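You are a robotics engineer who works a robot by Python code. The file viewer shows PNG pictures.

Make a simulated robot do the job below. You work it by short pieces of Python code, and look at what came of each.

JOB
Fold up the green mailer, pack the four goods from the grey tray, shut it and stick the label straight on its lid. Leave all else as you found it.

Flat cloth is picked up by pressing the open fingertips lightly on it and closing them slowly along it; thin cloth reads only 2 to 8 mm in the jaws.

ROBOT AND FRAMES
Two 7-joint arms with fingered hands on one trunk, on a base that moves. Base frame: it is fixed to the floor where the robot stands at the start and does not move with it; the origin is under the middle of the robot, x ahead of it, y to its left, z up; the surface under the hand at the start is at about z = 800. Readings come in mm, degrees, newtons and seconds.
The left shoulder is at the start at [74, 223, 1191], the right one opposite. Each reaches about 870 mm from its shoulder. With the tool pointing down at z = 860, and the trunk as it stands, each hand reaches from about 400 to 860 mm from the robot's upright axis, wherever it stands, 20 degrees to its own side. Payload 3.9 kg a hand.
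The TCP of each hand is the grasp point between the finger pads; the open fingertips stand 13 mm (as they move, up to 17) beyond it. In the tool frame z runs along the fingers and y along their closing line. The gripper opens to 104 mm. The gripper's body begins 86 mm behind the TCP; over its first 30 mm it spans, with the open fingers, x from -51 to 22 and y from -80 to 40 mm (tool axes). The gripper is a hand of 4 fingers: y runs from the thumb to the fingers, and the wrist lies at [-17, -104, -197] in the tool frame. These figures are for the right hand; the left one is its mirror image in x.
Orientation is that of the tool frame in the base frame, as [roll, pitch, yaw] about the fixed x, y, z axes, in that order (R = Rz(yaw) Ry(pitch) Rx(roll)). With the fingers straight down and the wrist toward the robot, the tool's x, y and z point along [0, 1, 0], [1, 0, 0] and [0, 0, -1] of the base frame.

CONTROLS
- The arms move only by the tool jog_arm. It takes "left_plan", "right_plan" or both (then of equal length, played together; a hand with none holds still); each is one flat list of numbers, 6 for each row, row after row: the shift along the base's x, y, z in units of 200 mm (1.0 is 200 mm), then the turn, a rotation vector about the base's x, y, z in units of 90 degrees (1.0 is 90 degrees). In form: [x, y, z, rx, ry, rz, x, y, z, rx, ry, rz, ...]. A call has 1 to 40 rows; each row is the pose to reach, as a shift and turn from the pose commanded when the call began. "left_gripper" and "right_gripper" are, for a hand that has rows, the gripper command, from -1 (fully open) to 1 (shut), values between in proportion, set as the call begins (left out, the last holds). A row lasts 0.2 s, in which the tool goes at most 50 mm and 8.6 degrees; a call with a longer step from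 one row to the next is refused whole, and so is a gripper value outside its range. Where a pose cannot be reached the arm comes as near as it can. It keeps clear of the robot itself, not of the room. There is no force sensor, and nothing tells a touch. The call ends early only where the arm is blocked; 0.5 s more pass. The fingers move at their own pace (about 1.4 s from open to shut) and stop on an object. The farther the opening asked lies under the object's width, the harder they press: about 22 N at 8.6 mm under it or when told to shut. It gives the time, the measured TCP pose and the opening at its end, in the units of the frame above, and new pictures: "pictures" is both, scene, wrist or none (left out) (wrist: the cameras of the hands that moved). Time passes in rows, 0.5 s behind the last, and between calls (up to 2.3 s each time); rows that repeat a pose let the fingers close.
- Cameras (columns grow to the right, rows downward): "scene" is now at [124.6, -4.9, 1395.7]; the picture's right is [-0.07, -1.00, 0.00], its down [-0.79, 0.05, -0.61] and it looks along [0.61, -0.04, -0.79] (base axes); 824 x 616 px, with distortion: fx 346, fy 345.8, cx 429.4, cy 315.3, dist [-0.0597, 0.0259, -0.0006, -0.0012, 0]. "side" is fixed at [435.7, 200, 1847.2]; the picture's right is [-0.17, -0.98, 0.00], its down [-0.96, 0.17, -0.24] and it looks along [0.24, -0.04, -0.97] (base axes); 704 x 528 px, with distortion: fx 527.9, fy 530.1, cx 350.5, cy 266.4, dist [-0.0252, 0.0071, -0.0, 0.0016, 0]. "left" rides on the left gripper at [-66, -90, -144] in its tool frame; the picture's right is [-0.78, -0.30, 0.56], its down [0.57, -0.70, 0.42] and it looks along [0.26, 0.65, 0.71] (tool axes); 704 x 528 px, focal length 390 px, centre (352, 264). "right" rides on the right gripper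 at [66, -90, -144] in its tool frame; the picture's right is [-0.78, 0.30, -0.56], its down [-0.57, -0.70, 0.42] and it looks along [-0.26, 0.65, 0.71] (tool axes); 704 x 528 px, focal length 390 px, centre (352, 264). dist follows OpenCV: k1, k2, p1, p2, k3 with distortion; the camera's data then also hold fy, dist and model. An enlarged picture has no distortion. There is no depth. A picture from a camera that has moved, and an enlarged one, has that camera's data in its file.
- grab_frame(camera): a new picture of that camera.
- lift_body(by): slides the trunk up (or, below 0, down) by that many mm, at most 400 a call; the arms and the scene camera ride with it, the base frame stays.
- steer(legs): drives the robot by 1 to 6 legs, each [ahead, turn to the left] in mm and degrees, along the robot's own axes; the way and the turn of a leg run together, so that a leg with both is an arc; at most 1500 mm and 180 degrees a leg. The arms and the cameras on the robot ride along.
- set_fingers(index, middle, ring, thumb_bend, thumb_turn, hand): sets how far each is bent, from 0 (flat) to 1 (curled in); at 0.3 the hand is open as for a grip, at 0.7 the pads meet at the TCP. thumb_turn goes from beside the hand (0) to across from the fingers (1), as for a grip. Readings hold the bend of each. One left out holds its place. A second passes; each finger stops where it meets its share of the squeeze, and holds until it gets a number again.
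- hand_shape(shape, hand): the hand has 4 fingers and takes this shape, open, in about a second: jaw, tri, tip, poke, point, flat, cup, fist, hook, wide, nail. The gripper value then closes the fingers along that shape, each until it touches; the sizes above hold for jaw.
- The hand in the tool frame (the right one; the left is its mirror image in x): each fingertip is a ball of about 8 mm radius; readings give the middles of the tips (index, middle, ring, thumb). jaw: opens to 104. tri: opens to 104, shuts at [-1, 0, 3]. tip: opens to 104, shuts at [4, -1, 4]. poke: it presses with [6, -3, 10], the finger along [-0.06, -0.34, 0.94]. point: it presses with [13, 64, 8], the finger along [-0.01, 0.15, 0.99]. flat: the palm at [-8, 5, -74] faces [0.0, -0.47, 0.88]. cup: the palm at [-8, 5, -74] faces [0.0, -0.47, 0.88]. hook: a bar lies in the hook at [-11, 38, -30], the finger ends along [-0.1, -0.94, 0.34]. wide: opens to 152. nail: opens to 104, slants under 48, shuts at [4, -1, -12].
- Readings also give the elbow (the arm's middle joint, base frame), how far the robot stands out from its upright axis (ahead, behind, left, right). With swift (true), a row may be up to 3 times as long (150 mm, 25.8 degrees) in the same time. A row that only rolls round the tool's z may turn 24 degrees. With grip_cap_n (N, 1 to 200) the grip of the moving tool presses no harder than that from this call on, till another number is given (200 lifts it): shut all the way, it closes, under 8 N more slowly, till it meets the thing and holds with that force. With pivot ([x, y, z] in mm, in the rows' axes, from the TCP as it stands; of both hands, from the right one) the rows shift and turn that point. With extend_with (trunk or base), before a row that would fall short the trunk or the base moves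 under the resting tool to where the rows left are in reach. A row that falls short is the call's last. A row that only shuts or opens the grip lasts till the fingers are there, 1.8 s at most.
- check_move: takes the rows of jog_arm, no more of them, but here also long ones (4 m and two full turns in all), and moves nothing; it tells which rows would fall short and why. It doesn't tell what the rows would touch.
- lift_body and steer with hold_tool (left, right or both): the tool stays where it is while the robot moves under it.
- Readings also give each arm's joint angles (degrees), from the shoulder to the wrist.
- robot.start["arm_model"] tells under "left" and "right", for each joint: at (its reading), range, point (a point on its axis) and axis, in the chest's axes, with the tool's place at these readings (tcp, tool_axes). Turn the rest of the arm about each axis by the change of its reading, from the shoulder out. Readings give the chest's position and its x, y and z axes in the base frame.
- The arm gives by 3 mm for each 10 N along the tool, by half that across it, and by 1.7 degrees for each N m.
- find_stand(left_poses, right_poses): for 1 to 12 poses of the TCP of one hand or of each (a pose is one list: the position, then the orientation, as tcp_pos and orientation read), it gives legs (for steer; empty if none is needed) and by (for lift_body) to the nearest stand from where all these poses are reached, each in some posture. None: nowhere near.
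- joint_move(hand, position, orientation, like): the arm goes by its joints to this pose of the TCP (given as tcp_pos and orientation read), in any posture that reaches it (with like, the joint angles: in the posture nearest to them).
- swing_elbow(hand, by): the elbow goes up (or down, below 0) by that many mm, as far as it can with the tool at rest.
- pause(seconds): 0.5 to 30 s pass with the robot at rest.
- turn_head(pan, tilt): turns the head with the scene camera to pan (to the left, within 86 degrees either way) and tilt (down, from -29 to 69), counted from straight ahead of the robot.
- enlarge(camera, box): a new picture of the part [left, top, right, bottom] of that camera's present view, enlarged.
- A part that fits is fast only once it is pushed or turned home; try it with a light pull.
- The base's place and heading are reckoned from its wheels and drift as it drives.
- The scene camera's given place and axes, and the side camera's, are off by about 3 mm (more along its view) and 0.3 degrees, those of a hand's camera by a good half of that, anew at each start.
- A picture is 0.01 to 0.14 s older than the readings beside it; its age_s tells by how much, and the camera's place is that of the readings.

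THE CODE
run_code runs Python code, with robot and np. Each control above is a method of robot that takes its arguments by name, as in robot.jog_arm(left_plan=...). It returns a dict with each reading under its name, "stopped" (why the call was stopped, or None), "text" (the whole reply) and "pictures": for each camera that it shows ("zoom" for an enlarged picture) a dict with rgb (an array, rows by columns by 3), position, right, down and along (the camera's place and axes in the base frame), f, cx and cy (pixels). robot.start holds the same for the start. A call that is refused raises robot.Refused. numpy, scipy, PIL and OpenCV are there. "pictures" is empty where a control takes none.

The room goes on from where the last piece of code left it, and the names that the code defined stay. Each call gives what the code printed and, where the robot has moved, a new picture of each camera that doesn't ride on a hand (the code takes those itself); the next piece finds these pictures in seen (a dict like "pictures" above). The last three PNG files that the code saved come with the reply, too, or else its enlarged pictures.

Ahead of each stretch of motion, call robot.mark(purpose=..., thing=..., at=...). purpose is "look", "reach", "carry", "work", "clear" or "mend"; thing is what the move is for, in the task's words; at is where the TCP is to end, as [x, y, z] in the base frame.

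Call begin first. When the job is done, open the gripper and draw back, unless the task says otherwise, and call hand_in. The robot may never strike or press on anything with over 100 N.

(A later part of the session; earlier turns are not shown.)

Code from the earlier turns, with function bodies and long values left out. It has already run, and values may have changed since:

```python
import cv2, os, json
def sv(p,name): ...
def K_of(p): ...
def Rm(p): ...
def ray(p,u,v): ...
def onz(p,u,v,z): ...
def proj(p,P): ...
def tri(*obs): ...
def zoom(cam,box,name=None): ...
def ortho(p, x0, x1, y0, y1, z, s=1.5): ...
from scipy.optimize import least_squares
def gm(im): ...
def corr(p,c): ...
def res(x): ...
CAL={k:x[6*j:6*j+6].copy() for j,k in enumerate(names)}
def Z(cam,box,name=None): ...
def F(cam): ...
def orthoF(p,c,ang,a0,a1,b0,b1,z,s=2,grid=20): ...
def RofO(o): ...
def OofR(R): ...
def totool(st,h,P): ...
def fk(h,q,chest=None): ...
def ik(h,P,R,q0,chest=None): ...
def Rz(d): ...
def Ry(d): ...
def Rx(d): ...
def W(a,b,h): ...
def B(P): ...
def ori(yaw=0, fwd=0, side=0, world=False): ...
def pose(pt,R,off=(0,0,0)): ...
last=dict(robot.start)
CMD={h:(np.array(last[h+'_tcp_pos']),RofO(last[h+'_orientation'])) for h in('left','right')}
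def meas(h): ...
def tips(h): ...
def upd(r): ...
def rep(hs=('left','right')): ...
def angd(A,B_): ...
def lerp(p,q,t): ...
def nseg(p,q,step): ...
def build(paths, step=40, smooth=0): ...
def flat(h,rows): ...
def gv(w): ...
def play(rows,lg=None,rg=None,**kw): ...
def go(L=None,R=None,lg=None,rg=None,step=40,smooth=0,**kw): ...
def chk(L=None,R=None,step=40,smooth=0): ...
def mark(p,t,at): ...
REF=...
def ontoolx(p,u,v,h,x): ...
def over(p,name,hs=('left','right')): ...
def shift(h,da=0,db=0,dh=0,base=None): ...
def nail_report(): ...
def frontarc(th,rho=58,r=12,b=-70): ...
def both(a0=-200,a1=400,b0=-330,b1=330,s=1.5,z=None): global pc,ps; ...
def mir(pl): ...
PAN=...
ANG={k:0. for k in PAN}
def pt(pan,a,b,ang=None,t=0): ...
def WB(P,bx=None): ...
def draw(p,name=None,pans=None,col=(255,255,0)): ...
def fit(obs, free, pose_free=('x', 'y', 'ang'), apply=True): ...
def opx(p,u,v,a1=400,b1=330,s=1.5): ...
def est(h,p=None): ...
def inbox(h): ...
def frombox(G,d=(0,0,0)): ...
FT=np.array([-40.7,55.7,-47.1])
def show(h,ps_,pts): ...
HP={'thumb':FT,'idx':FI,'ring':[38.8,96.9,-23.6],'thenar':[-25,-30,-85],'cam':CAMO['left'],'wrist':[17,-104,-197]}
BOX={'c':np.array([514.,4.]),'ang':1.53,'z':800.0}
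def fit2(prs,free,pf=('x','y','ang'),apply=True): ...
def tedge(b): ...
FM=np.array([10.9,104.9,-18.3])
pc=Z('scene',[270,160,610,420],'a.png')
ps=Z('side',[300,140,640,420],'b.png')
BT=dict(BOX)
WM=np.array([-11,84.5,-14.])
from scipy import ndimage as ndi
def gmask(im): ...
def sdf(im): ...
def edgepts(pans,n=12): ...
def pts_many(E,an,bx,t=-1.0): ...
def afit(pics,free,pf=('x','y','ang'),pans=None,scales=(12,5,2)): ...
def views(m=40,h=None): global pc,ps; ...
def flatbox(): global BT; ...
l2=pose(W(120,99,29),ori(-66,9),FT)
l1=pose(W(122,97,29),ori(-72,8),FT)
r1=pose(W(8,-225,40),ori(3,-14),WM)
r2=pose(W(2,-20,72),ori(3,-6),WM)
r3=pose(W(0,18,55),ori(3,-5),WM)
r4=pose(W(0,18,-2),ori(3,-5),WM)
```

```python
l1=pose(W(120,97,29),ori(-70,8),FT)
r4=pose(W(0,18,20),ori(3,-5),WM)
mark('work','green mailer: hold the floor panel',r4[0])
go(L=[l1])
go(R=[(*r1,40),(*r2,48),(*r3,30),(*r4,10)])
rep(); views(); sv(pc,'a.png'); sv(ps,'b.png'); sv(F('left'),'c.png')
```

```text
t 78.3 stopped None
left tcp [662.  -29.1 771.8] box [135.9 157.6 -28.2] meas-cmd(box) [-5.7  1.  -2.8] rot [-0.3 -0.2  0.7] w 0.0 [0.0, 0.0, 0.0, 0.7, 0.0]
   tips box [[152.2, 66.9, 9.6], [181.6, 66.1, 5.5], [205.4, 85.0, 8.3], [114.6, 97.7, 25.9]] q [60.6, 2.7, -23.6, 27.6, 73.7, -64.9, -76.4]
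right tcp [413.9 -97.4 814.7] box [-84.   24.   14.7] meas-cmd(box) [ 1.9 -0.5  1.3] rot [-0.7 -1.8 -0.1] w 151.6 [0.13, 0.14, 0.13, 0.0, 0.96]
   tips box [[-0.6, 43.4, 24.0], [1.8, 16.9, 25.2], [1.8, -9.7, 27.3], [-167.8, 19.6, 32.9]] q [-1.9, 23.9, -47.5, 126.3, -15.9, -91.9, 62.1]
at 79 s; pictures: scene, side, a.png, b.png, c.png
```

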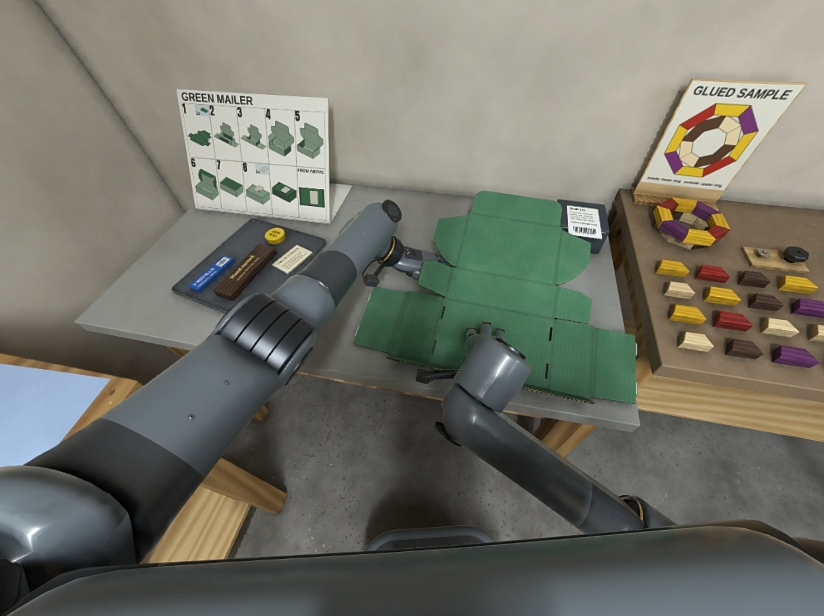

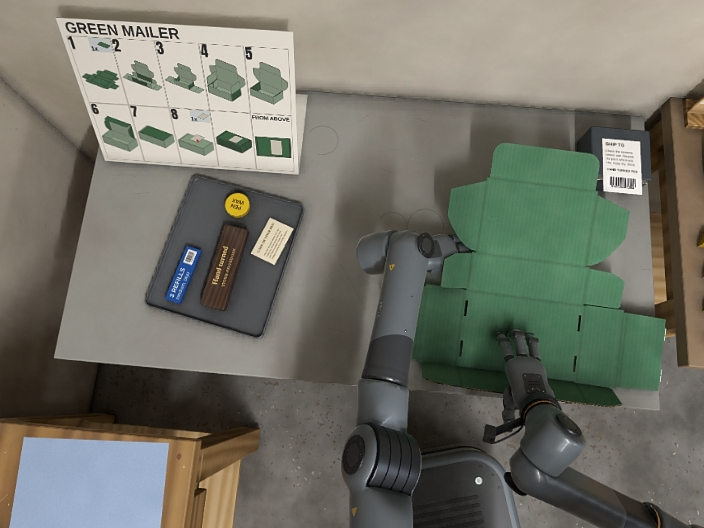

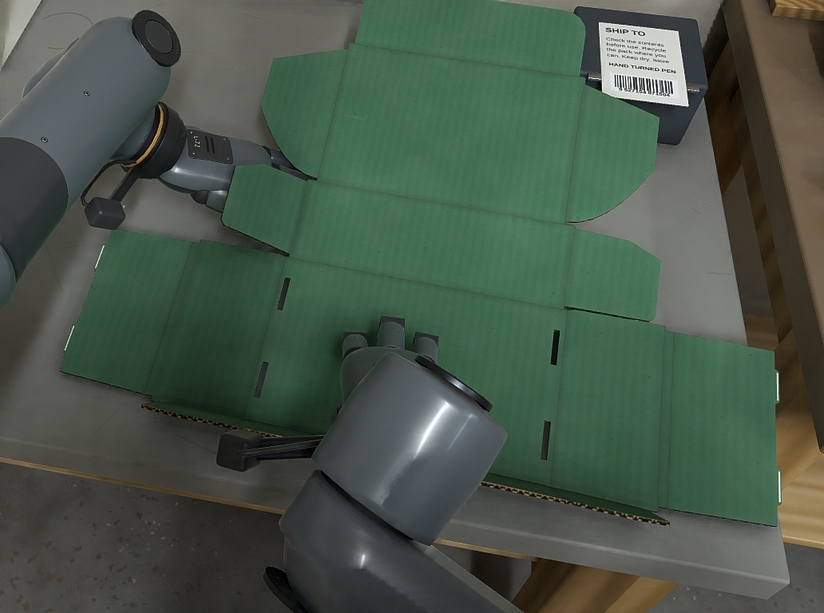

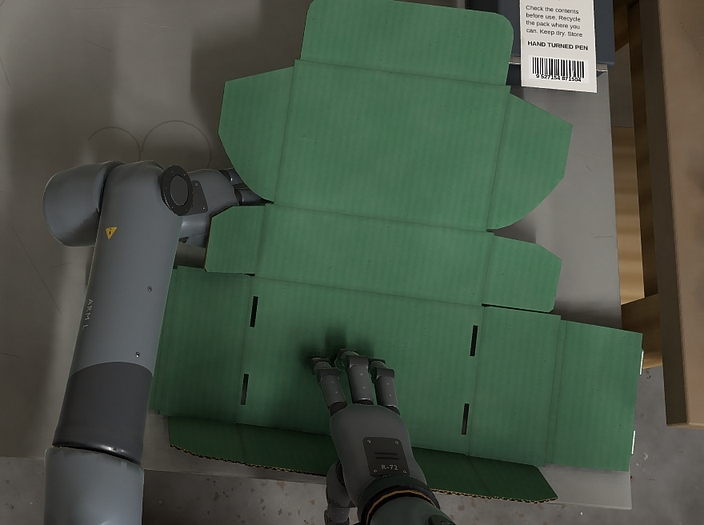

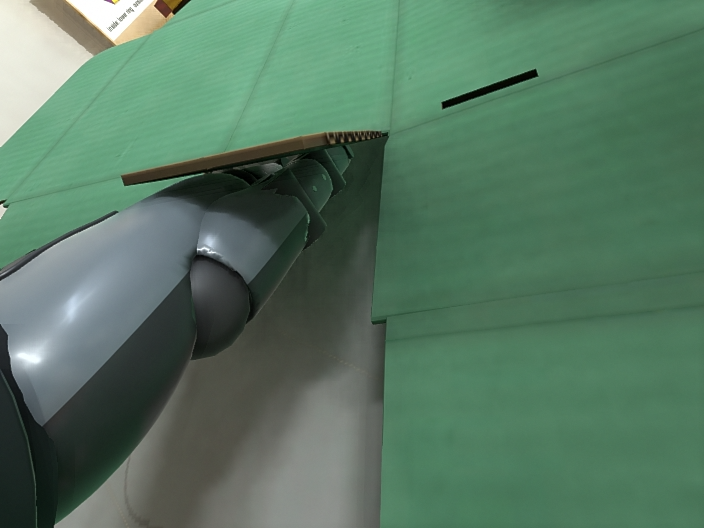

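```python
pl=F('left')
ob=[(pl,490,90,'base',39.5,111),(pl,373,322,'oL',76,193),(pl,122,180,'eBL',133,185),(ps,629,469,'iR',-69.5,-273),(ps,642,333,'iR',69.5,-273),(pc,775,350,'iR',69.5,-273),(pc,777,524,'iR',-69.5,-273),(ps,296,60,'lid',295.5,106.5),(pc,349,43,'lid',295.5,106.5),(ps,511,86,'lid',295.5,-106.5),
(ps,209,216,'eBL',133,185),(pc,234,170,'eBL',133,185),(pc,109,229,'iL',69.5,273),(pc,61,372,'iL',-69.5,273),(ps,225,81,'wL',266,172),(pc,273,58,'wL',266,172),(ps,571,125,'wR',266,-172),(pc,658,116,'wR',266,-172),(ps,557,500,'eFR',-133,-185),(pc,668,524,'eFR',-133,-185),
(ps,254,311,'base',39.5,111),(ps,245,389,'base',-39.5,111),(ps,474,340,'base',39.5,-111),(ps,465,419,'base',-39.5,-111),(pc,555,347,'base',39.5,-111),(pc,546,440,'base',-39.5,-111),(pc,284,293,'base',39.5,111),(pc,261,379,'base',-39.5,111)]
fit(ob,['back','lid','eBL','wL','front'],('x','y','z','ang','pitch','roll'))
for k in [('wR',266,-172),('tuck',355,-98),('lid',295,-106)]: print(k,(WB(pt(*k))-[0,0,800]).round(1))
flatbox(); print(B(tips('left')).round(0),B(tips('right')).round(0))
ls=corr(REF['label'],CAL['side']); lc=corr(REF['labelc'],CAL['scene'])
LAB={}
for n,a,b in [('TL',(258,151),(262,173)),('TR',(457,167),(514,202)),('BL',(264,427),(274,407)),('BR',(467,443),(547,440)),('dTL',(200,88),(192,124)),('dTR',(505,112),(571,165)),('dBL',(203,343),(197,330)),('barL',(229,366),(229,356)),('barR',(495,386),(580,396)),('foot',(127,413),(132,511))]:
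    X,e=tri((ls,*a),(lc,*b)); LAB[n]=X; print(n,X,e)
```

```text
fit [ 492.8 -147.3] {'ang': np.float64(-17.64), 'z': np.float64(816.15), 'pitch': np.float64(11.36), 'roll': np.float64(-0.71)} {'back': np.float64(11.1), 'lid': np.float64(-5.8), 'eBL': np.float64(33.5), 'wL': np.float64(2.0), 'front': np.float64(64.4)} rms 1.7
('wR', 266, -172) [ 682.4 -387.7   95. ]
('tuck', 355, -98) [ 786.2 -343.   119.6]
('lid', 295, -106) [ 729.  -333.3  102.5]
[[144.  74.  10.]
 [174.  74.   5.]
 [197.  93.   8.]
 [106. 103.  26.]] [[  -8.   46.   24.]
 [  -4.   19.   25.]
 [  -4.   -7.   27.]
 [-174.   17.   33.]]
TL [ 846.9 -392.2  874.2] [0.1, 0.1]
TR [ 827.2 -466.5  873.8] [0.2, 0.2]
BL [ 736.6 -362.2  872.7] [0.3, 0.3]
BR [ 717.1 -436.3  872.4] [0.1, 0.1]
dTL [ 878.1 -379.4  871.6] [0.0, 0.0]
dTR [ 847.1 -493.1  872.2] [0.3, 0.3]
dBL [ 774.  -350.2  871.8] [0.2, 0.2]
barL [ 763.8 -357.9  869.9] [0.2, 0.2]
barR [ 738.2 -455.1  870.3] [0.3, 0.3]
foot [ 774.7 -351.   800. ] [0.2, 0.2]
at 79 s; pictures: none, as the robot has not moved
```

```python
r4=shift('right',0,0,-23)
def backarc(phi,rad=58,b=98): return W(75+rad*np.cos(np.radians(phi)),b,rad*np.sin(np.radians(phi))-1)
L=[pose(backarc(45,53),ori(-68,9),FT),pose(backarc(57),ori(-69,12),FT),pose(backarc(68),ori(-71,14),FT),pose(backarc(78),ori(-73,16),FT)]
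chk(L=L)
mark('work','green mailer: fold the back wall',L[-1][0])
go(R=[(*r4,8)])
rep(['right'])
go(L=L)
rep(); ANG['back']=90; views(); sv(pc,'a.png'); sv(ps,'b.png'); sv(F('left'),'c.png')
```

```text
4 rows: every row is in reach
left fingertips at the last pose, as now bent (base frame): [[625.0, -124.0, 844.0], [653.0, -135.0, 842.0], [681.0, -125.0, 843.0], [601.0, -79.0, 855.0]]
t 79.6 stopped None
right tcp [415.6 -97.6 802.1] box [-88.6  23.9   2.1] meas-cmd(box) [ 3.6 -0.1 11.7] rot [-1.4 -5.  -0.6] w 151.6 [0.13, 0.13, 0.13, 0.0, 0.96]
   tips box [[-7.3, 44.8, 17.1], [-1.1, 19.1, 18.8], [-3.0, -7.9, 19.4], [-173.2, 17.5, 15.4]] q [-3.5, 24.8, -49.0, 124.4, -20.4, -87.4, 64.7]
t 80.9 stopped None
left tcp [642.3 -39.3 795.3] box [109.7 148.2  -4.7] meas-cmd(box) [-4.4 -0.5  0.2] rot [-0.1 -0.2  1.1] w 0.0 [0.0, 0.0, 0.0, 0.7, 0.0]
   tips box [[120.2, 62.7, 43.9], [149.8, 59.9, 42.1], [173.7, 76.8, 46.2], [81.6, 96.3, 55.4]] q [52.4, 5.7, -20.1, 43.0, 76.1, -71.0, -76.4]
right tcp [415.6 -96.  799.9] box [-89.1  25.4  -0.1] meas-cmd(box) [3.1 1.4 9.5] rot [-0.9 -4.  -0.2] w 150.9 [0.14, 0.17, 0.13, 0.0, 0.96]
   tips box [[-8.1, 47.7, 13.7], [-5.8, 21.2, 10.6], [-2.9, -5.8, 15.5], [-173.4, 18.4, 14.8]] q [-3.2, 24.6, -48.6, 124.1, -18.9, -87.6, 64.0]
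at 81 s; pictures: scene, side, a.png, b.png, c.png
```

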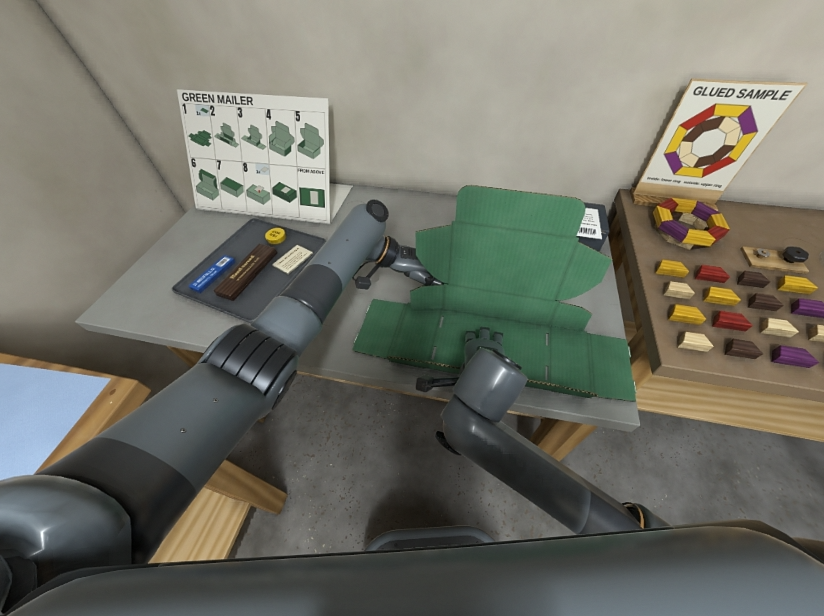

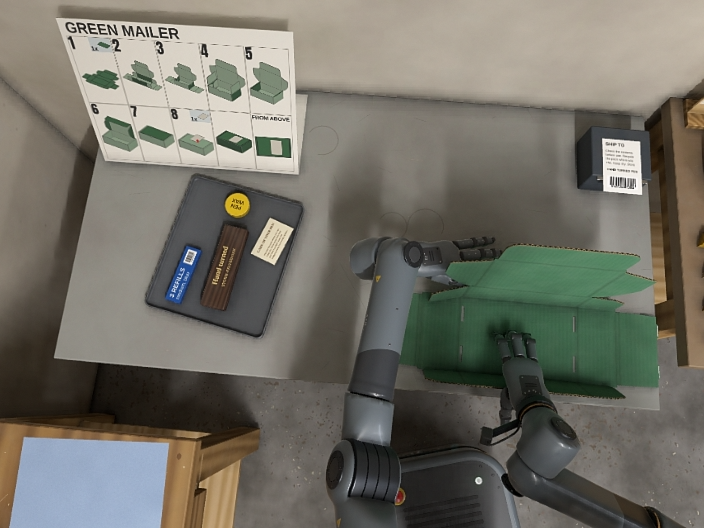

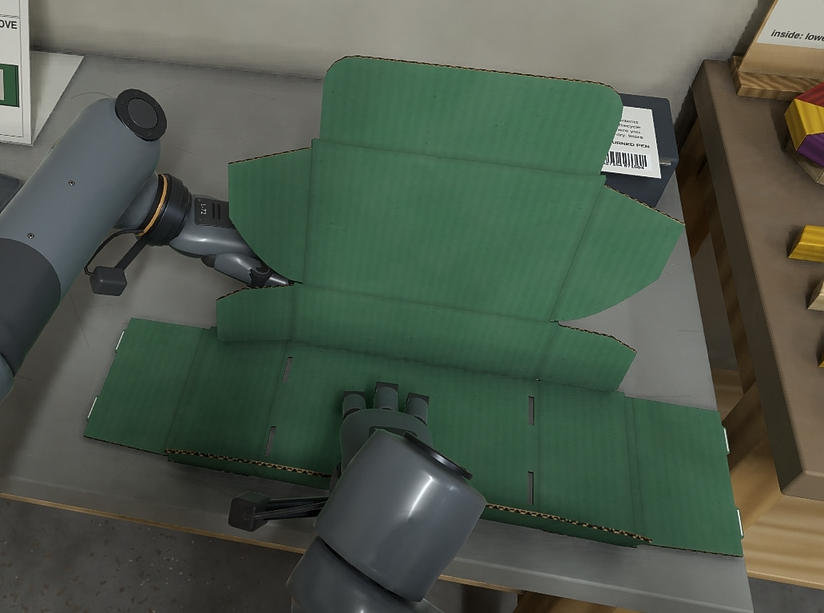

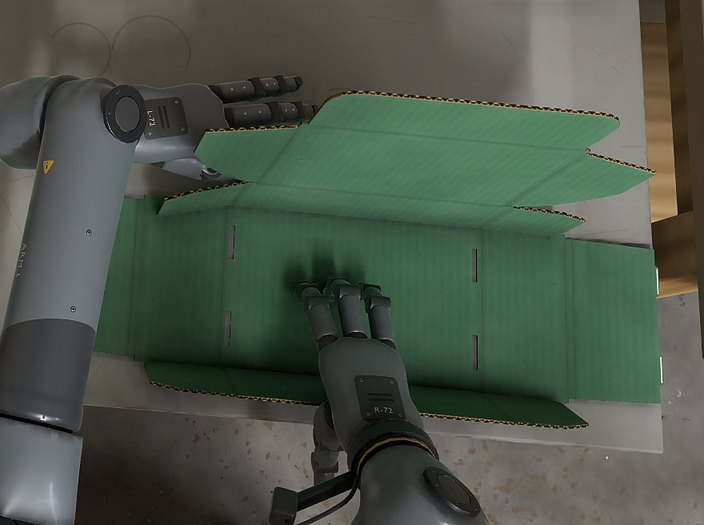

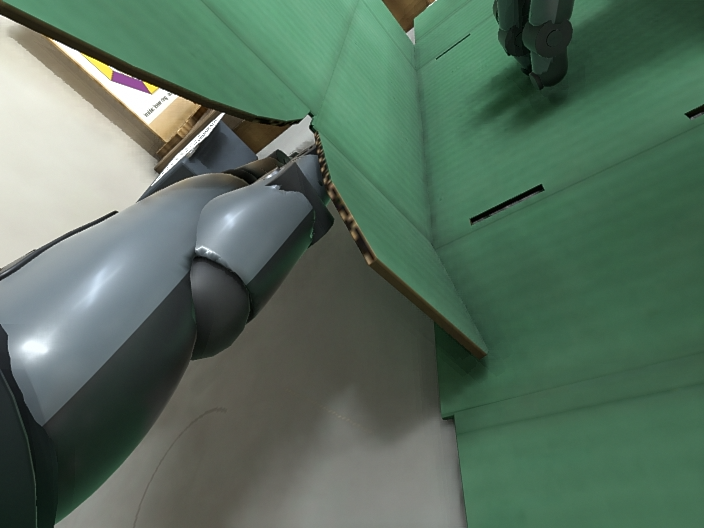

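```python
pl=F('left')
ob=[(pl,507,204,'base',39.5,111),(pl,443,418,'oL',76,193),(pl,370,262,'eBL',133,185),(pl,484,356,'eBL',81,185),(ps,662,403,'iR',-69.5,-273),(ps,654,249,'iR',69.5,-273),(pc,717,410,'iR',69.5,-273),(pc,742,556,'iR',-69.5,-273),(pc,311,139,'lid',295.5,106.5),(pc,606,176,'lid',295.5,-106.5),(ps,586,152,'lid',295.5,-106.5),
(pc,216,298,'eBL',133,185),(pc,131,318,'iL',69.5,273),(pc,83,435,'iL',-69.5,273),(pc,229,165,'wL',266,172),(ps,206,132,'wL',266,172),(ps,656,173,'wR',266,-172),(pc,685,224,'wR',266,-172),(ps,588,425,'eFR',-133,-185),(pc,653,540,'eFR',-133,-185),(pc,636,352,'eBR',133,-185),(ps,585,221,'eBR',133,-185),
(ps,232,242,'base',39.5,111),(ps,228,328,'base',-39.5,111),(ps,474,265,'base',39.5,-111),(ps,475,352,'base',-39.5,-111),(pc,531,410,'base',39.5,-111),(pc,531,488,'base',-39.5,-111),(pc,287,371,'base',39.5,111),(pc,271,441,'base',-39.5,111)]
fit(ob,['back','lid','eBL','wL','front'],('x','y','z','ang','pitch','roll'))
flatbox(); print(B(tips('left')).round(0),B(tips('right')).round(0))
```

```text
fit [ 488.9 -146.2] {'ang': np.float64(-15.41), 'z': np.float64(801.93), 'pitch': np.float64(-0.07), 'roll': np.float64(-0.19)} {'back': np.float64(87.4), 'lid': np.float64(-3.1), 'eBL': np.float64(13.6), 'wL': np.float64(0.6), 'front': np.float64(67.3)} rms 1.4
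[[127.  58.  44.]
 [156.  54.  42.]
 [181.  70.  46.]
 [ 89.  93.  55.]] [[  -2.   48.   14.]
 [  -1.   21.   11.]
 [   1.   -6.   15.]
 [-168.   25.   15.]]
at 81 s; pictures: none, as the robot has not moved
```

```python
L=[pose(backarc(p,60,95),ori(y,f),FT) for p,y,f in((88,-77,16),(98,-80,16),(107,-83,16),(116,-85,16))]
chk(L=L)
mark('work','green mailer: fold the back wall',L[-1][0])
go(L=L)
rep(); est('left'); ANG['back']=125; views(); sv(pc,'a.png'); sv(ps,'b.png'); pl=F('left'); sv(pl,'c.png')
```

```text
4 rows: every row is in reach
left fingertips at the last pose, as now bent (base frame): [[573.0, -114.0, 841.0], [598.0, -130.0, 839.0], [628.0, -126.0, 842.0], [556.0, -66.0, 852.0]]
t 82.2 stopped None
left tcp [606.9 -34.3 798.9] box [ 84.1 139.2  -1.1] meas-cmd(box) [-1.7  0.2  6.6] rot [-0.5  1.   1.5] w 0.0 [0.0, 0.0, 0.0, 0.72, 0.0]
   tips box [[78.0, 53.9, 48.7], [107.1, 45.8, 46.7], [134.1, 57.5, 49.5], [60.2, 93.2, 60.9]] q [49.6, 6.9, -20.9, 48.1, 78.2, -79.3, -79.5]
right tcp [415.3 -95.7 801.6] box [-84.3  29.1   1.6] meas-cmd(box) [ 2.8  1.5 11.2] rot [-0.9 -4.2 -0.1] w 152.0 [0.14, 0.17, 0.13, 0.0, 0.96]
   tips box [[-2.6, 48.3, 15.7], [-1.5, 21.3, 13.3], [0.6, -5.4, 17.4], [-168.4, 25.5, 17.5]] q [-3.3, 24.7, -48.7, 124.4, -19.0, -87.4, 64.0]
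left minus cmd: read [-1.7  0.2  6.6] fk [-0.7  0.   4.5] cam [-1.8 -0.1  5.3]
at 83 s; pictures: scene, side, a.png, b.png, c.png
```

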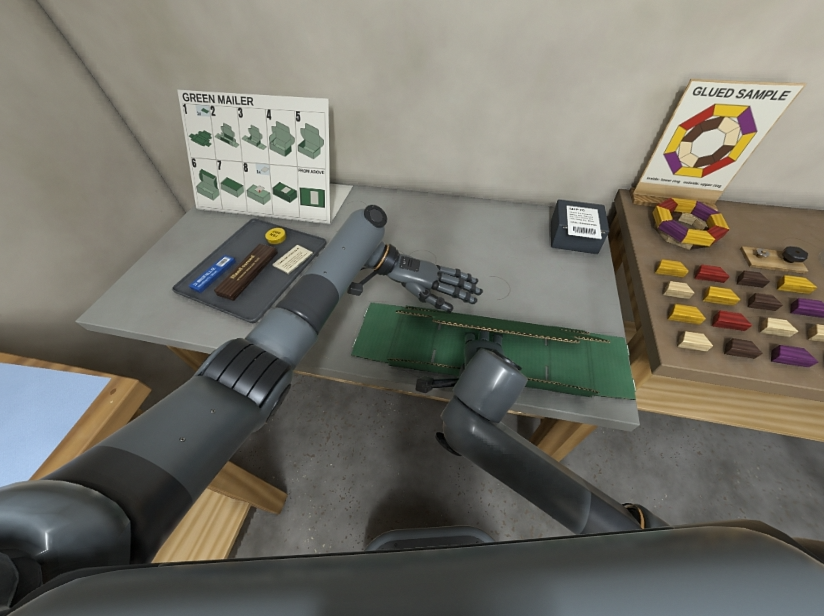

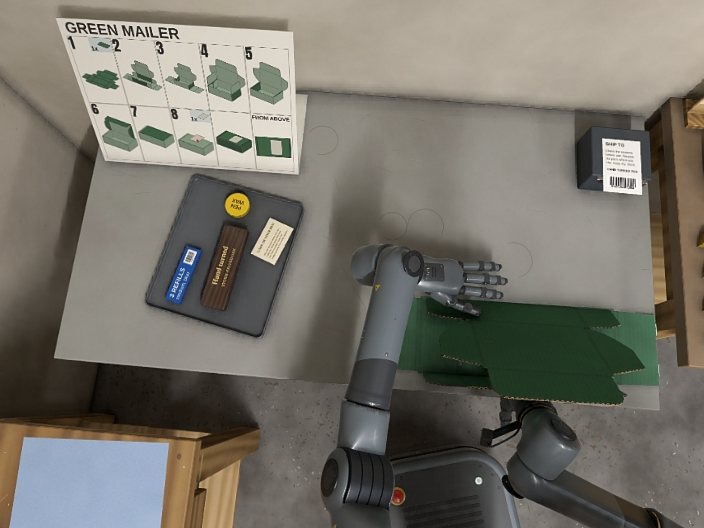

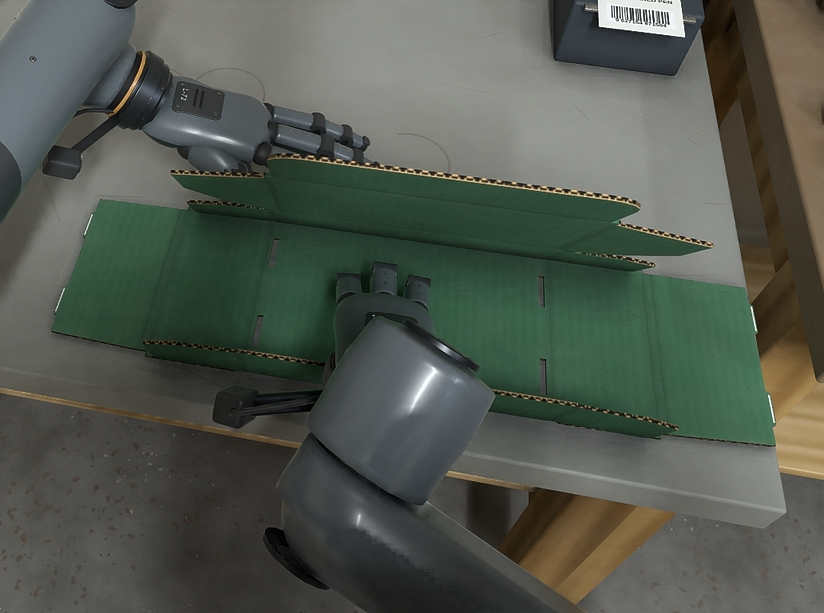

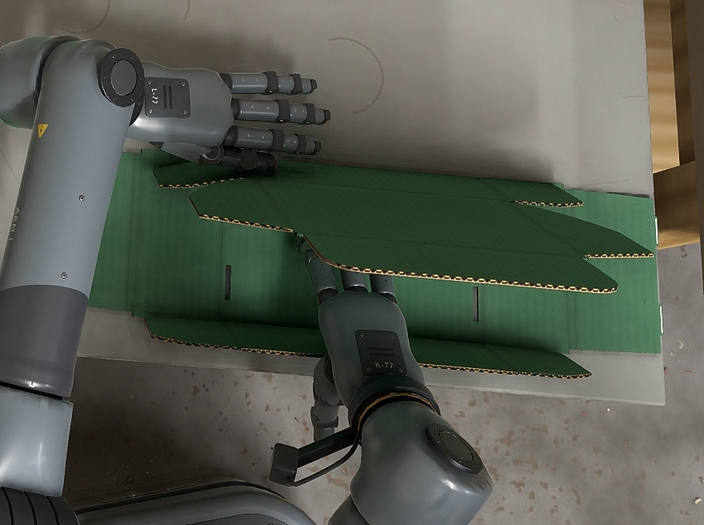

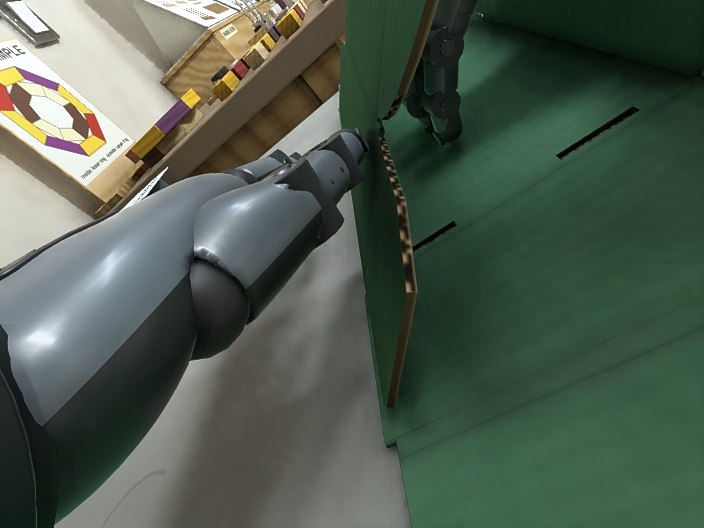

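```python
afit([ps,pc],['back','lid','eBL'],('x','y','ang','pitch','roll','z')); flatbox()
za=Z('left',[280,80,440,200]); print(last['left_fingertips'])
mark('work','green mailer: hold the back fold',CMD['left'][0])
upd(robot.pause(seconds=6))
zb=Z('left',[280,80,440,200]); print(last['left_fingertips']); rep()
sv(np.hstack([za['rgb'],zb['rgb']]),'a.png')
BOX.update(BT); views(); afit([ps,pc],['back','lid','eBL'],('x','y','ang','pitch','roll','z')); draw(ps,'b.png'); flatbox()
```

```text
afit [ 488.9 -144.5] {'ang': -14.9, 'z': 803.4, 'pitch': -1.9, 'roll': -0.8} {'back': 127.8, 'lid': -5.0, 'eBL': 1.7} inliers 0.42
[[-16.5, 94.7, -23.3], [11.6, 105.2, -18.5], [39.7, 97.9, -24.1], [-29.9, 58.9, -46.6]]
[[-16.5, 94.7, -23.3], [11.6, 105.2, -18.5], [39.7, 97.9, -24.1], [-34.5, 57.8, -46.9]]
t 89.4 stopped None
left tcp [603.6 -33.1 792.4] box [ 82.2 137.2  -7.6] meas-cmd(box) [-5.2  0.6  0.1] rot [-0.3  0.4  0.6] w 0.0 [0.0, 0.0, 0.0, 0.73, 0.01]
   tips box [[73.5, 51.8, 41.6], [102.5, 42.9, 39.8], [129.8, 54.0, 43.0], [51.9, 92.1, 53.9]] q [48.7, 7.0, -21.4, 49.1, 77.6, -79.2, -80.3]
right tcp [414.4 -95.7 799.8] box [-84.5  27.9  -0.2] meas-cmd(box) [1.9 1.2 9.4] rot [-0.9 -3.6 -0.1] w 151.9 [0.14, 0.16, 0.13, 0.0, 0.96]
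   tips box [[-2.5, 46.5, 13.0], [-0.3, 20.0, 10.9], [0.3, -7.2, 14.9], [-168.4, 25.1, 16.6]] q [-3.2, 24.6, -48.6, 124.1, -18.4, -87.7, 63.8]
afit [ 485.3 -144.7] {'ang': -13.9, 'z': 803.6, 'pitch': -1.6, 'roll': -0.2} {'back': 123.8, 'lid': -3.0, 'eBL': 0.0} inliers 0.54
at 89 s; pictures: scene, side, a.png, b.png
```

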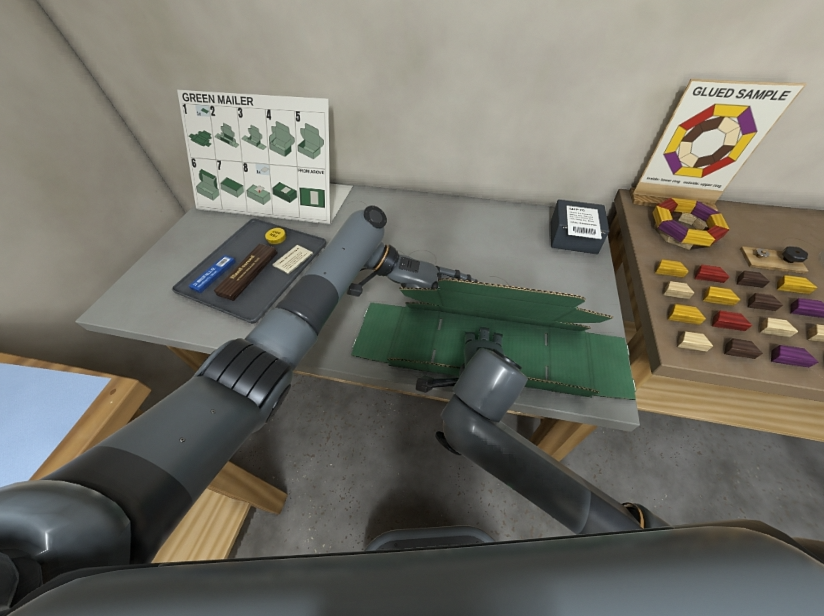

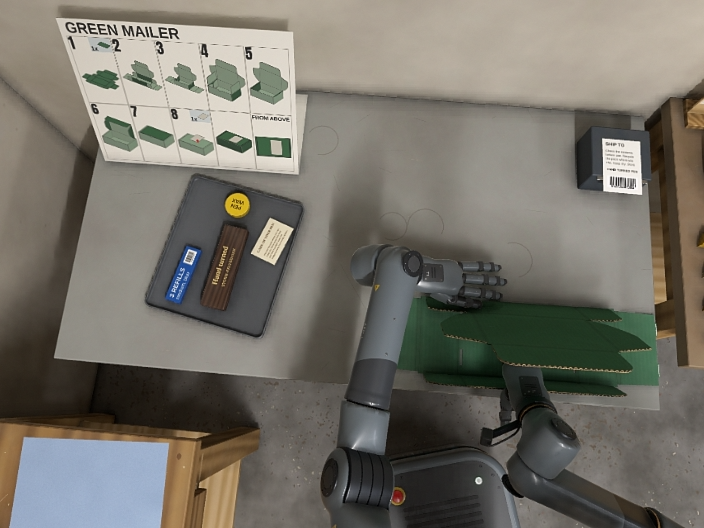

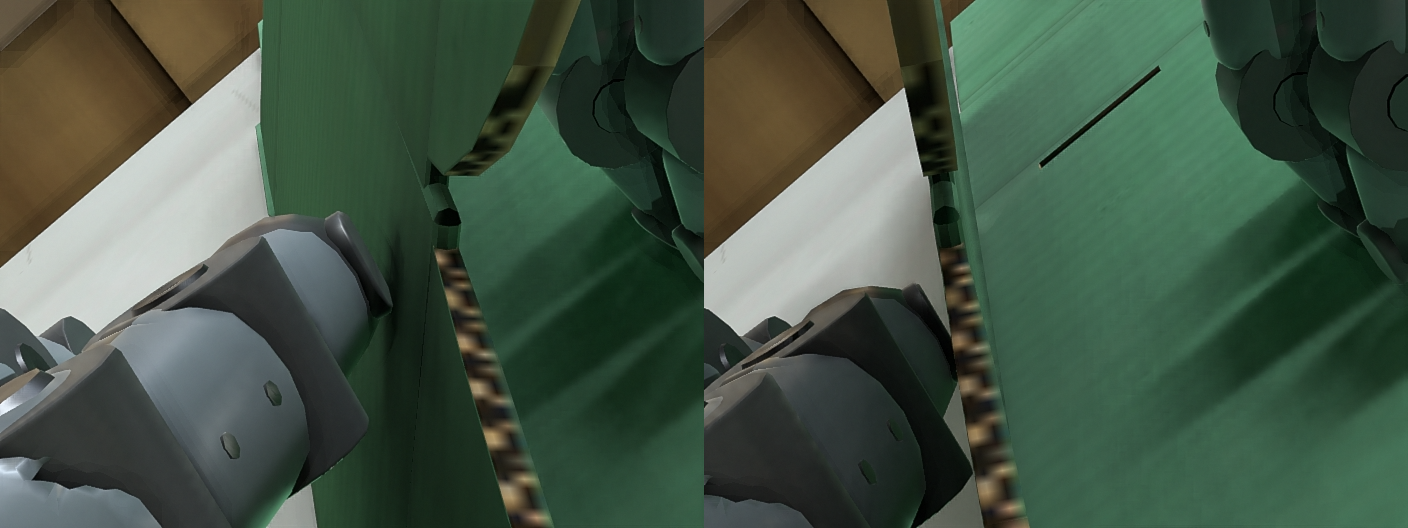

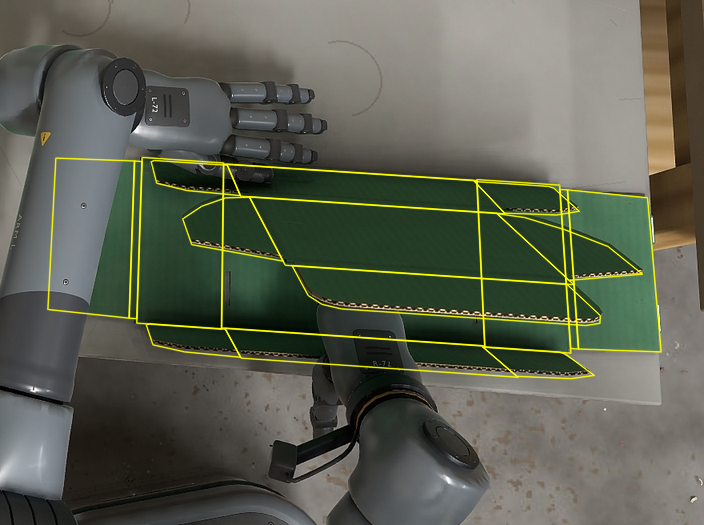

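```python
afit([ps,pc],['back','lid'],('x','y','ang'),['front','eFL','eFR','oR','iR','iL','oL','eBR','tuck','wR','wL','lid'])
print(B(tips('left')).round(0))
l1=pose(backarc(125,60,95),ori(-86,16,-4),FT)
P=B(CMD['right'][0]); r1=(W(P[0],-224,P[2]+3),CMD['right'][1])
L2=[pose(backarc(p,61,95),ori(-88,16,s),FT) for p,s in((134,-8),(143,-12))]
show('left',[CMD['left'],l1]+L2,HP); chk(L=[l1]+L2); chk(R=[r1])
```

```text
afit [ 485.6 -145.8] {'ang': -13.8, 'z': 800.0, 'pitch': 0.0, 'roll': 0.0} {'back': 121.8, 'lid': -2.4} inliers 0.49
[[ 77.  52.  42.]
 [106.  43.  40.]
 [134.  54.  43.]
 [ 57.  93.  54.]]
{'thumb': [55.0, 94.0, 53.0], 'idx': [82.0, 53.0, 38.0], 'ring': [137.0, 53.0, 42.0], 'thenar': [65.0, 188.0, 66.0], 'cam': [19.0, 259.0, 106.0], 'wrist': [101.0, 292.0, 153.0]}
{'thumb': [41.0, 95.0, 48.0], 'idx': [67.0, 54.0, 31.0], 'ring': [122.0, 55.0, 31.0], 'thenar': [51.0, 189.0, 60.0], 'cam': [7.0, 260.0, 103.0], 'wrist': [91.0, 294.0, 144.0]}
{'thumb': [33.0, 95.0, 43.0], 'idx': [56.0, 53.0, 24.0], 'ring': [111.0, 52.0, 21.0], 'thenar': [47.0, 188.0, 53.0], 'cam': [9.0, 261.0, 99.0], 'wrist': [97.0, 292.0, 134.0]}
{'thumb': [26.0, 95.0, 36.0], 'idx': [49.0, 53.0, 16.0], 'ring': [103.0, 52.0, 8.0], 'thenar': [41.0, 188.0, 45.0], 'cam': [7.0, 261.0, 93.0], 'wrist': [97.0, 292.0, 122.0]}
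3 rows: every row is in reach
left fingertips at the last pose, as now bent (base frame): [[542.0, -106.0, 819.0], [566.0, -122.0, 811.0], [595.0, -118.0, 808.0], [536.0, -62.0, 834.0]]
7 rows: every row is in reach
right fingertips at the last pose, as now bent (base frame): [[436.0, -348.0, 800.0], [432.0, -374.0, 798.0], [426.0, -399.0, 802.0], [272.0, -326.0, 814.0]]
at 89 s; pictures: scene, side
```

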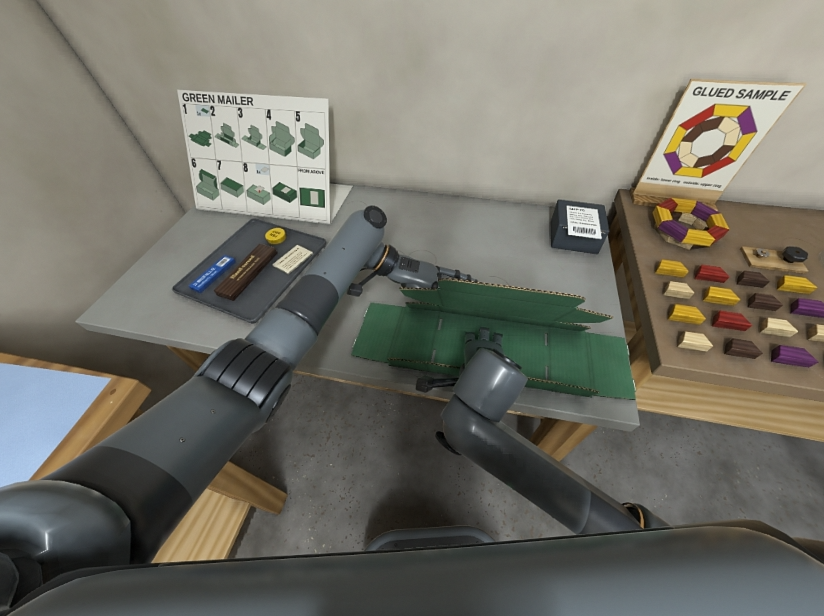

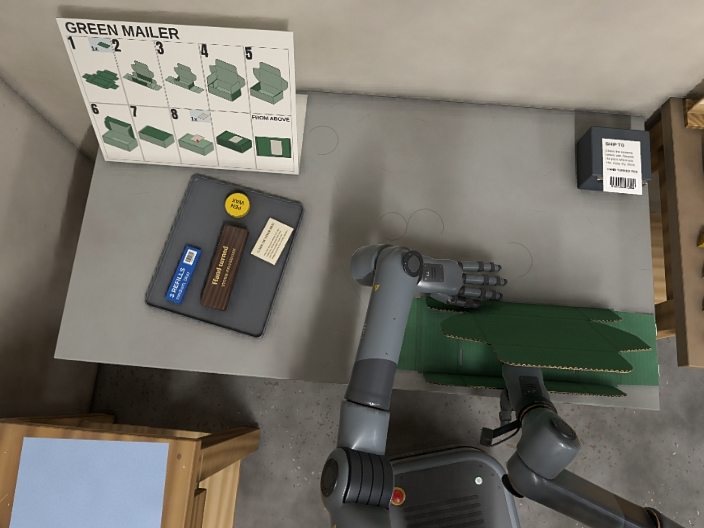

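```python
l1=pose(backarc(127,60,95),ori(-86,16,4),FT)
r1=(W(P[0],-218,P[2]+3),CMD['right'][1])
L2=[pose(backarc(p,62,95),ori(-88,16,s),FT) for p,s in((135,8),(144,12))]
show('left',[l1]+L2,HP)
mark('work','green mailer: fold the back wall',l1[0])
go(L=[(*l1,8)])
mark('clear','green mailer: floor panel',r1[0])
go(R=[(*r1,35)])
rep(); est('left'); ANG['back']=134; views(); afit([ps,pc],['back','lid'],('x','y','ang'),['front','eFL','eFR','oR','iL','oL','eBR','tuck','wR','wL','lid']); draw(pc,'a.png'); draw(ps,'b.png'); pl=F('left'); sv(pl,'c.png')
```

```text
{'thumb': [39.0, 95.0, 47.0], 'idx': [67.0, 54.0, 33.0], 'ring': [122.0, 55.0, 41.0], 'thenar': [47.0, 189.0, 61.0], 'cam': [-2.0, 259.0, 98.0], 'wrist': [76.0, 293.0, 151.0]}
{'thumb': [31.0, 95.0, 43.0], 'idx': [59.0, 53.0, 31.0], 'ring': [113.0, 52.0, 43.0], 'thenar': [42.0, 188.0, 58.0], 'cam': [-7.0, 261.0, 92.0], 'wrist': [68.0, 291.0, 150.0]}
{'thumb': [25.0, 95.0, 35.0], 'idx': [53.0, 53.0, 26.0], 'ring': [106.0, 52.0, 41.0], 'thenar': [34.0, 188.0, 51.0], 'cam': [-17.0, 260.0, 82.0], 'wrist': [54.0, 291.0, 145.0]}
t 92.2 stopped None
left tcp [591.9 -27.8 789.2] box [ 75.  140.  -10.8] meas-cmd(box) [-5.7  1.4 -0.1] rot [-0.6  0.4  0.7] w 0.0 [0.0, 0.0, 0.0, 0.7, 0.0]
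   tips box [[62.3, 54.7, 37.6], [91.3, 45.6, 37.8], [118.4, 56.4, 42.9], [39.3, 95.5, 48.5]] q [41.7, 11.5, -25.7, 61.9, 79.2, -75.2, -77.9]
right tcp [ 358.7 -335.9  799.3] box [ -77.9 -214.9   -0.7] meas-cmd(box) [5.2 3.1 5.9] rot [-0.7 -2.9  1.2] w 152.0 [0.14, 0.16, 0.13, 0.0, 0.96]
   tips box [[4.3, -196.0, 11.5], [7.8, -223.7, 10.1], [7.2, -249.7, 13.4], [-160.9, -218.2, 16.2]] q [-38.4, 50.2, -9.0, 137.1, 8.0, -57.5, 49.3]
left minus cmd: read [-5.7  1.4 -0.1] fk [-4.5  0.6 -0.8] cam [-6.4  0.6 -1.3]
afit [ 464.8 -180. ] {'ang': -5.6, 'z': 800.0, 'pitch': 0.0, 'roll': 0.0} {'back': 129.8, 'lid': -4.4} inliers 0.49
at 92 s; pictures: scene, side, a.png, b.png, c.png
```

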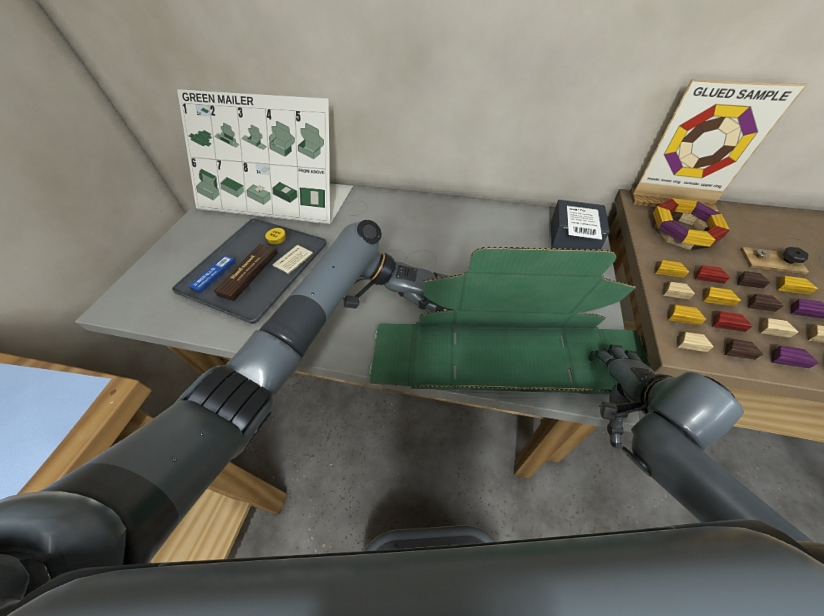

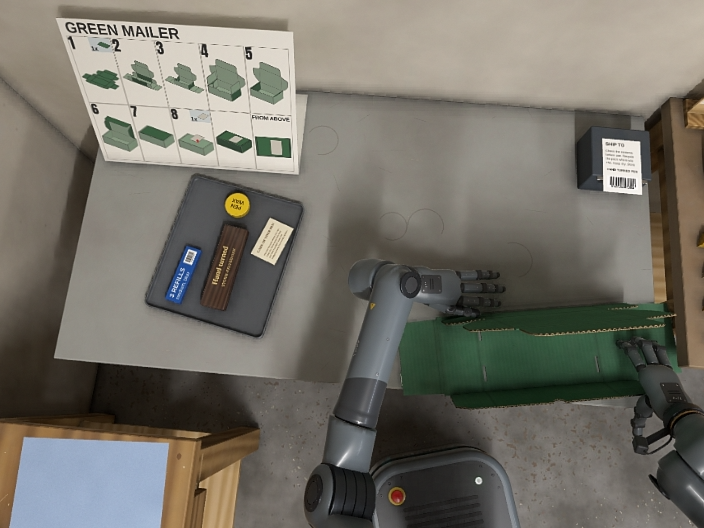

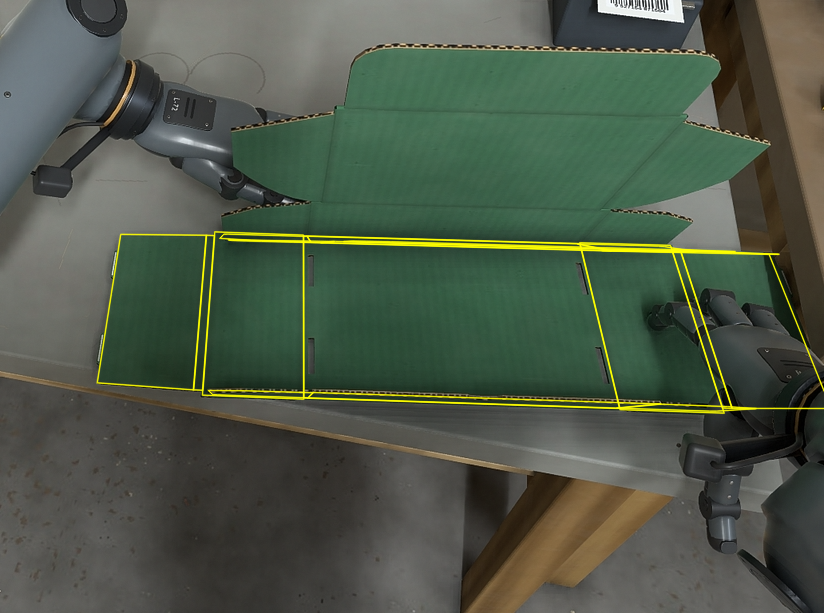

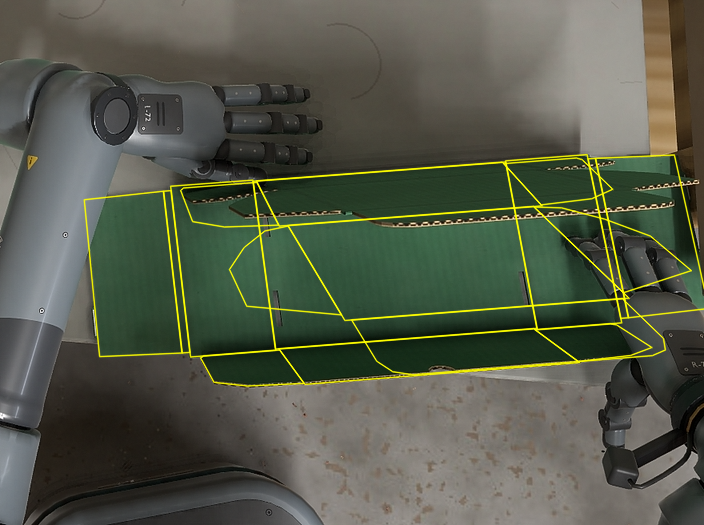

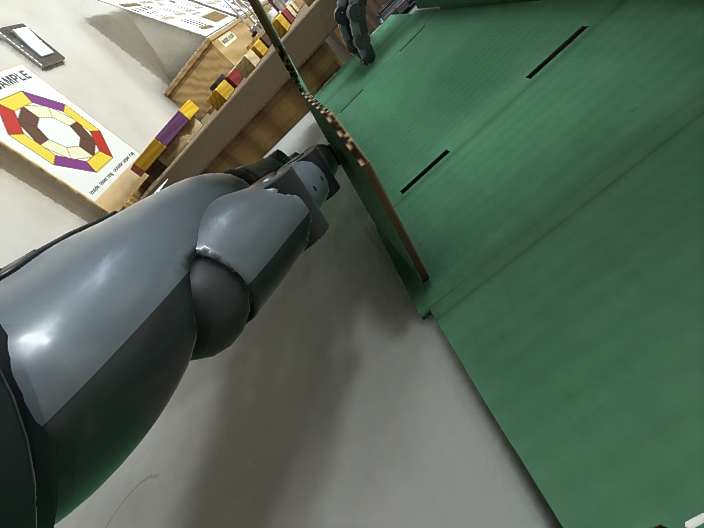

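```python
ANG['back']=105; afit([ps,pc,pl],['back','lid','eBL','front'],('x','y','ang'),['front','eFL','eFR','oR','iL','oL','eBR','eBL','tuck','wR','wL','lid']); draw(pc,'a.png'); draw(ps,'b.png')
rep(); print([round(tedge(b)) for b in(-273,0,117,200,255,273)])
for uv in [(657,410),(645,120)]: print(onz(REF['side'],*uv,797).round())
Z('side',[600,260,704,440],'c.png')
```

```text
afit [ 464.1 -179.6] {'ang': -5.7, 'z': 800.0, 'pitch': 0.0, 'roll': 0.0} {'back': 106.8, 'lid': -1.8, 'eBL': 0.5, 'front': 70.5} inliers 0.77
t 92.2 stopped None
left tcp [591.9 -27.8 789.2] box [112.1 163.8 -10.8] meas-cmd(box) [-5.5  2.2 -0.1] rot [-0.6  0.4  0.7] w 0.0 [0.0, 0.0, 0.0, 0.7, 0.0]
   tips box [[87.5, 81.1, 37.6], [114.9, 68.0, 37.8], [143.2, 74.9, 42.9], [70.4, 124.8, 48.5]] q [41.7, 11.5, -25.7, 61.9, 79.2, -75.2, -77.9]
right tcp [ 358.7 -335.9  799.3] box [ -89.4 -166.    -0.7] meas-cmd(box) [5.6 2.4 5.9] rot [-0.7 -2.9  1.2] w 152.0 [0.14, 0.16, 0.13, 0.0, 0.96]
   tips box [[-5.4, -158.9, 11.5], [-5.9, -186.8, 10.1], [-10.1, -212.5, 13.4], [-172.0, -157.5, 16.2]] q [-38.4, 50.2, -9.0, 137.1, 8.0, -57.5, 49.3]
[-145, -101, -82, -69, -60, -57]
[ 308. -380.  797.]
[ 907. -546.  797.]
at 92 s; pictures: a.png, b.png, c.png
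```

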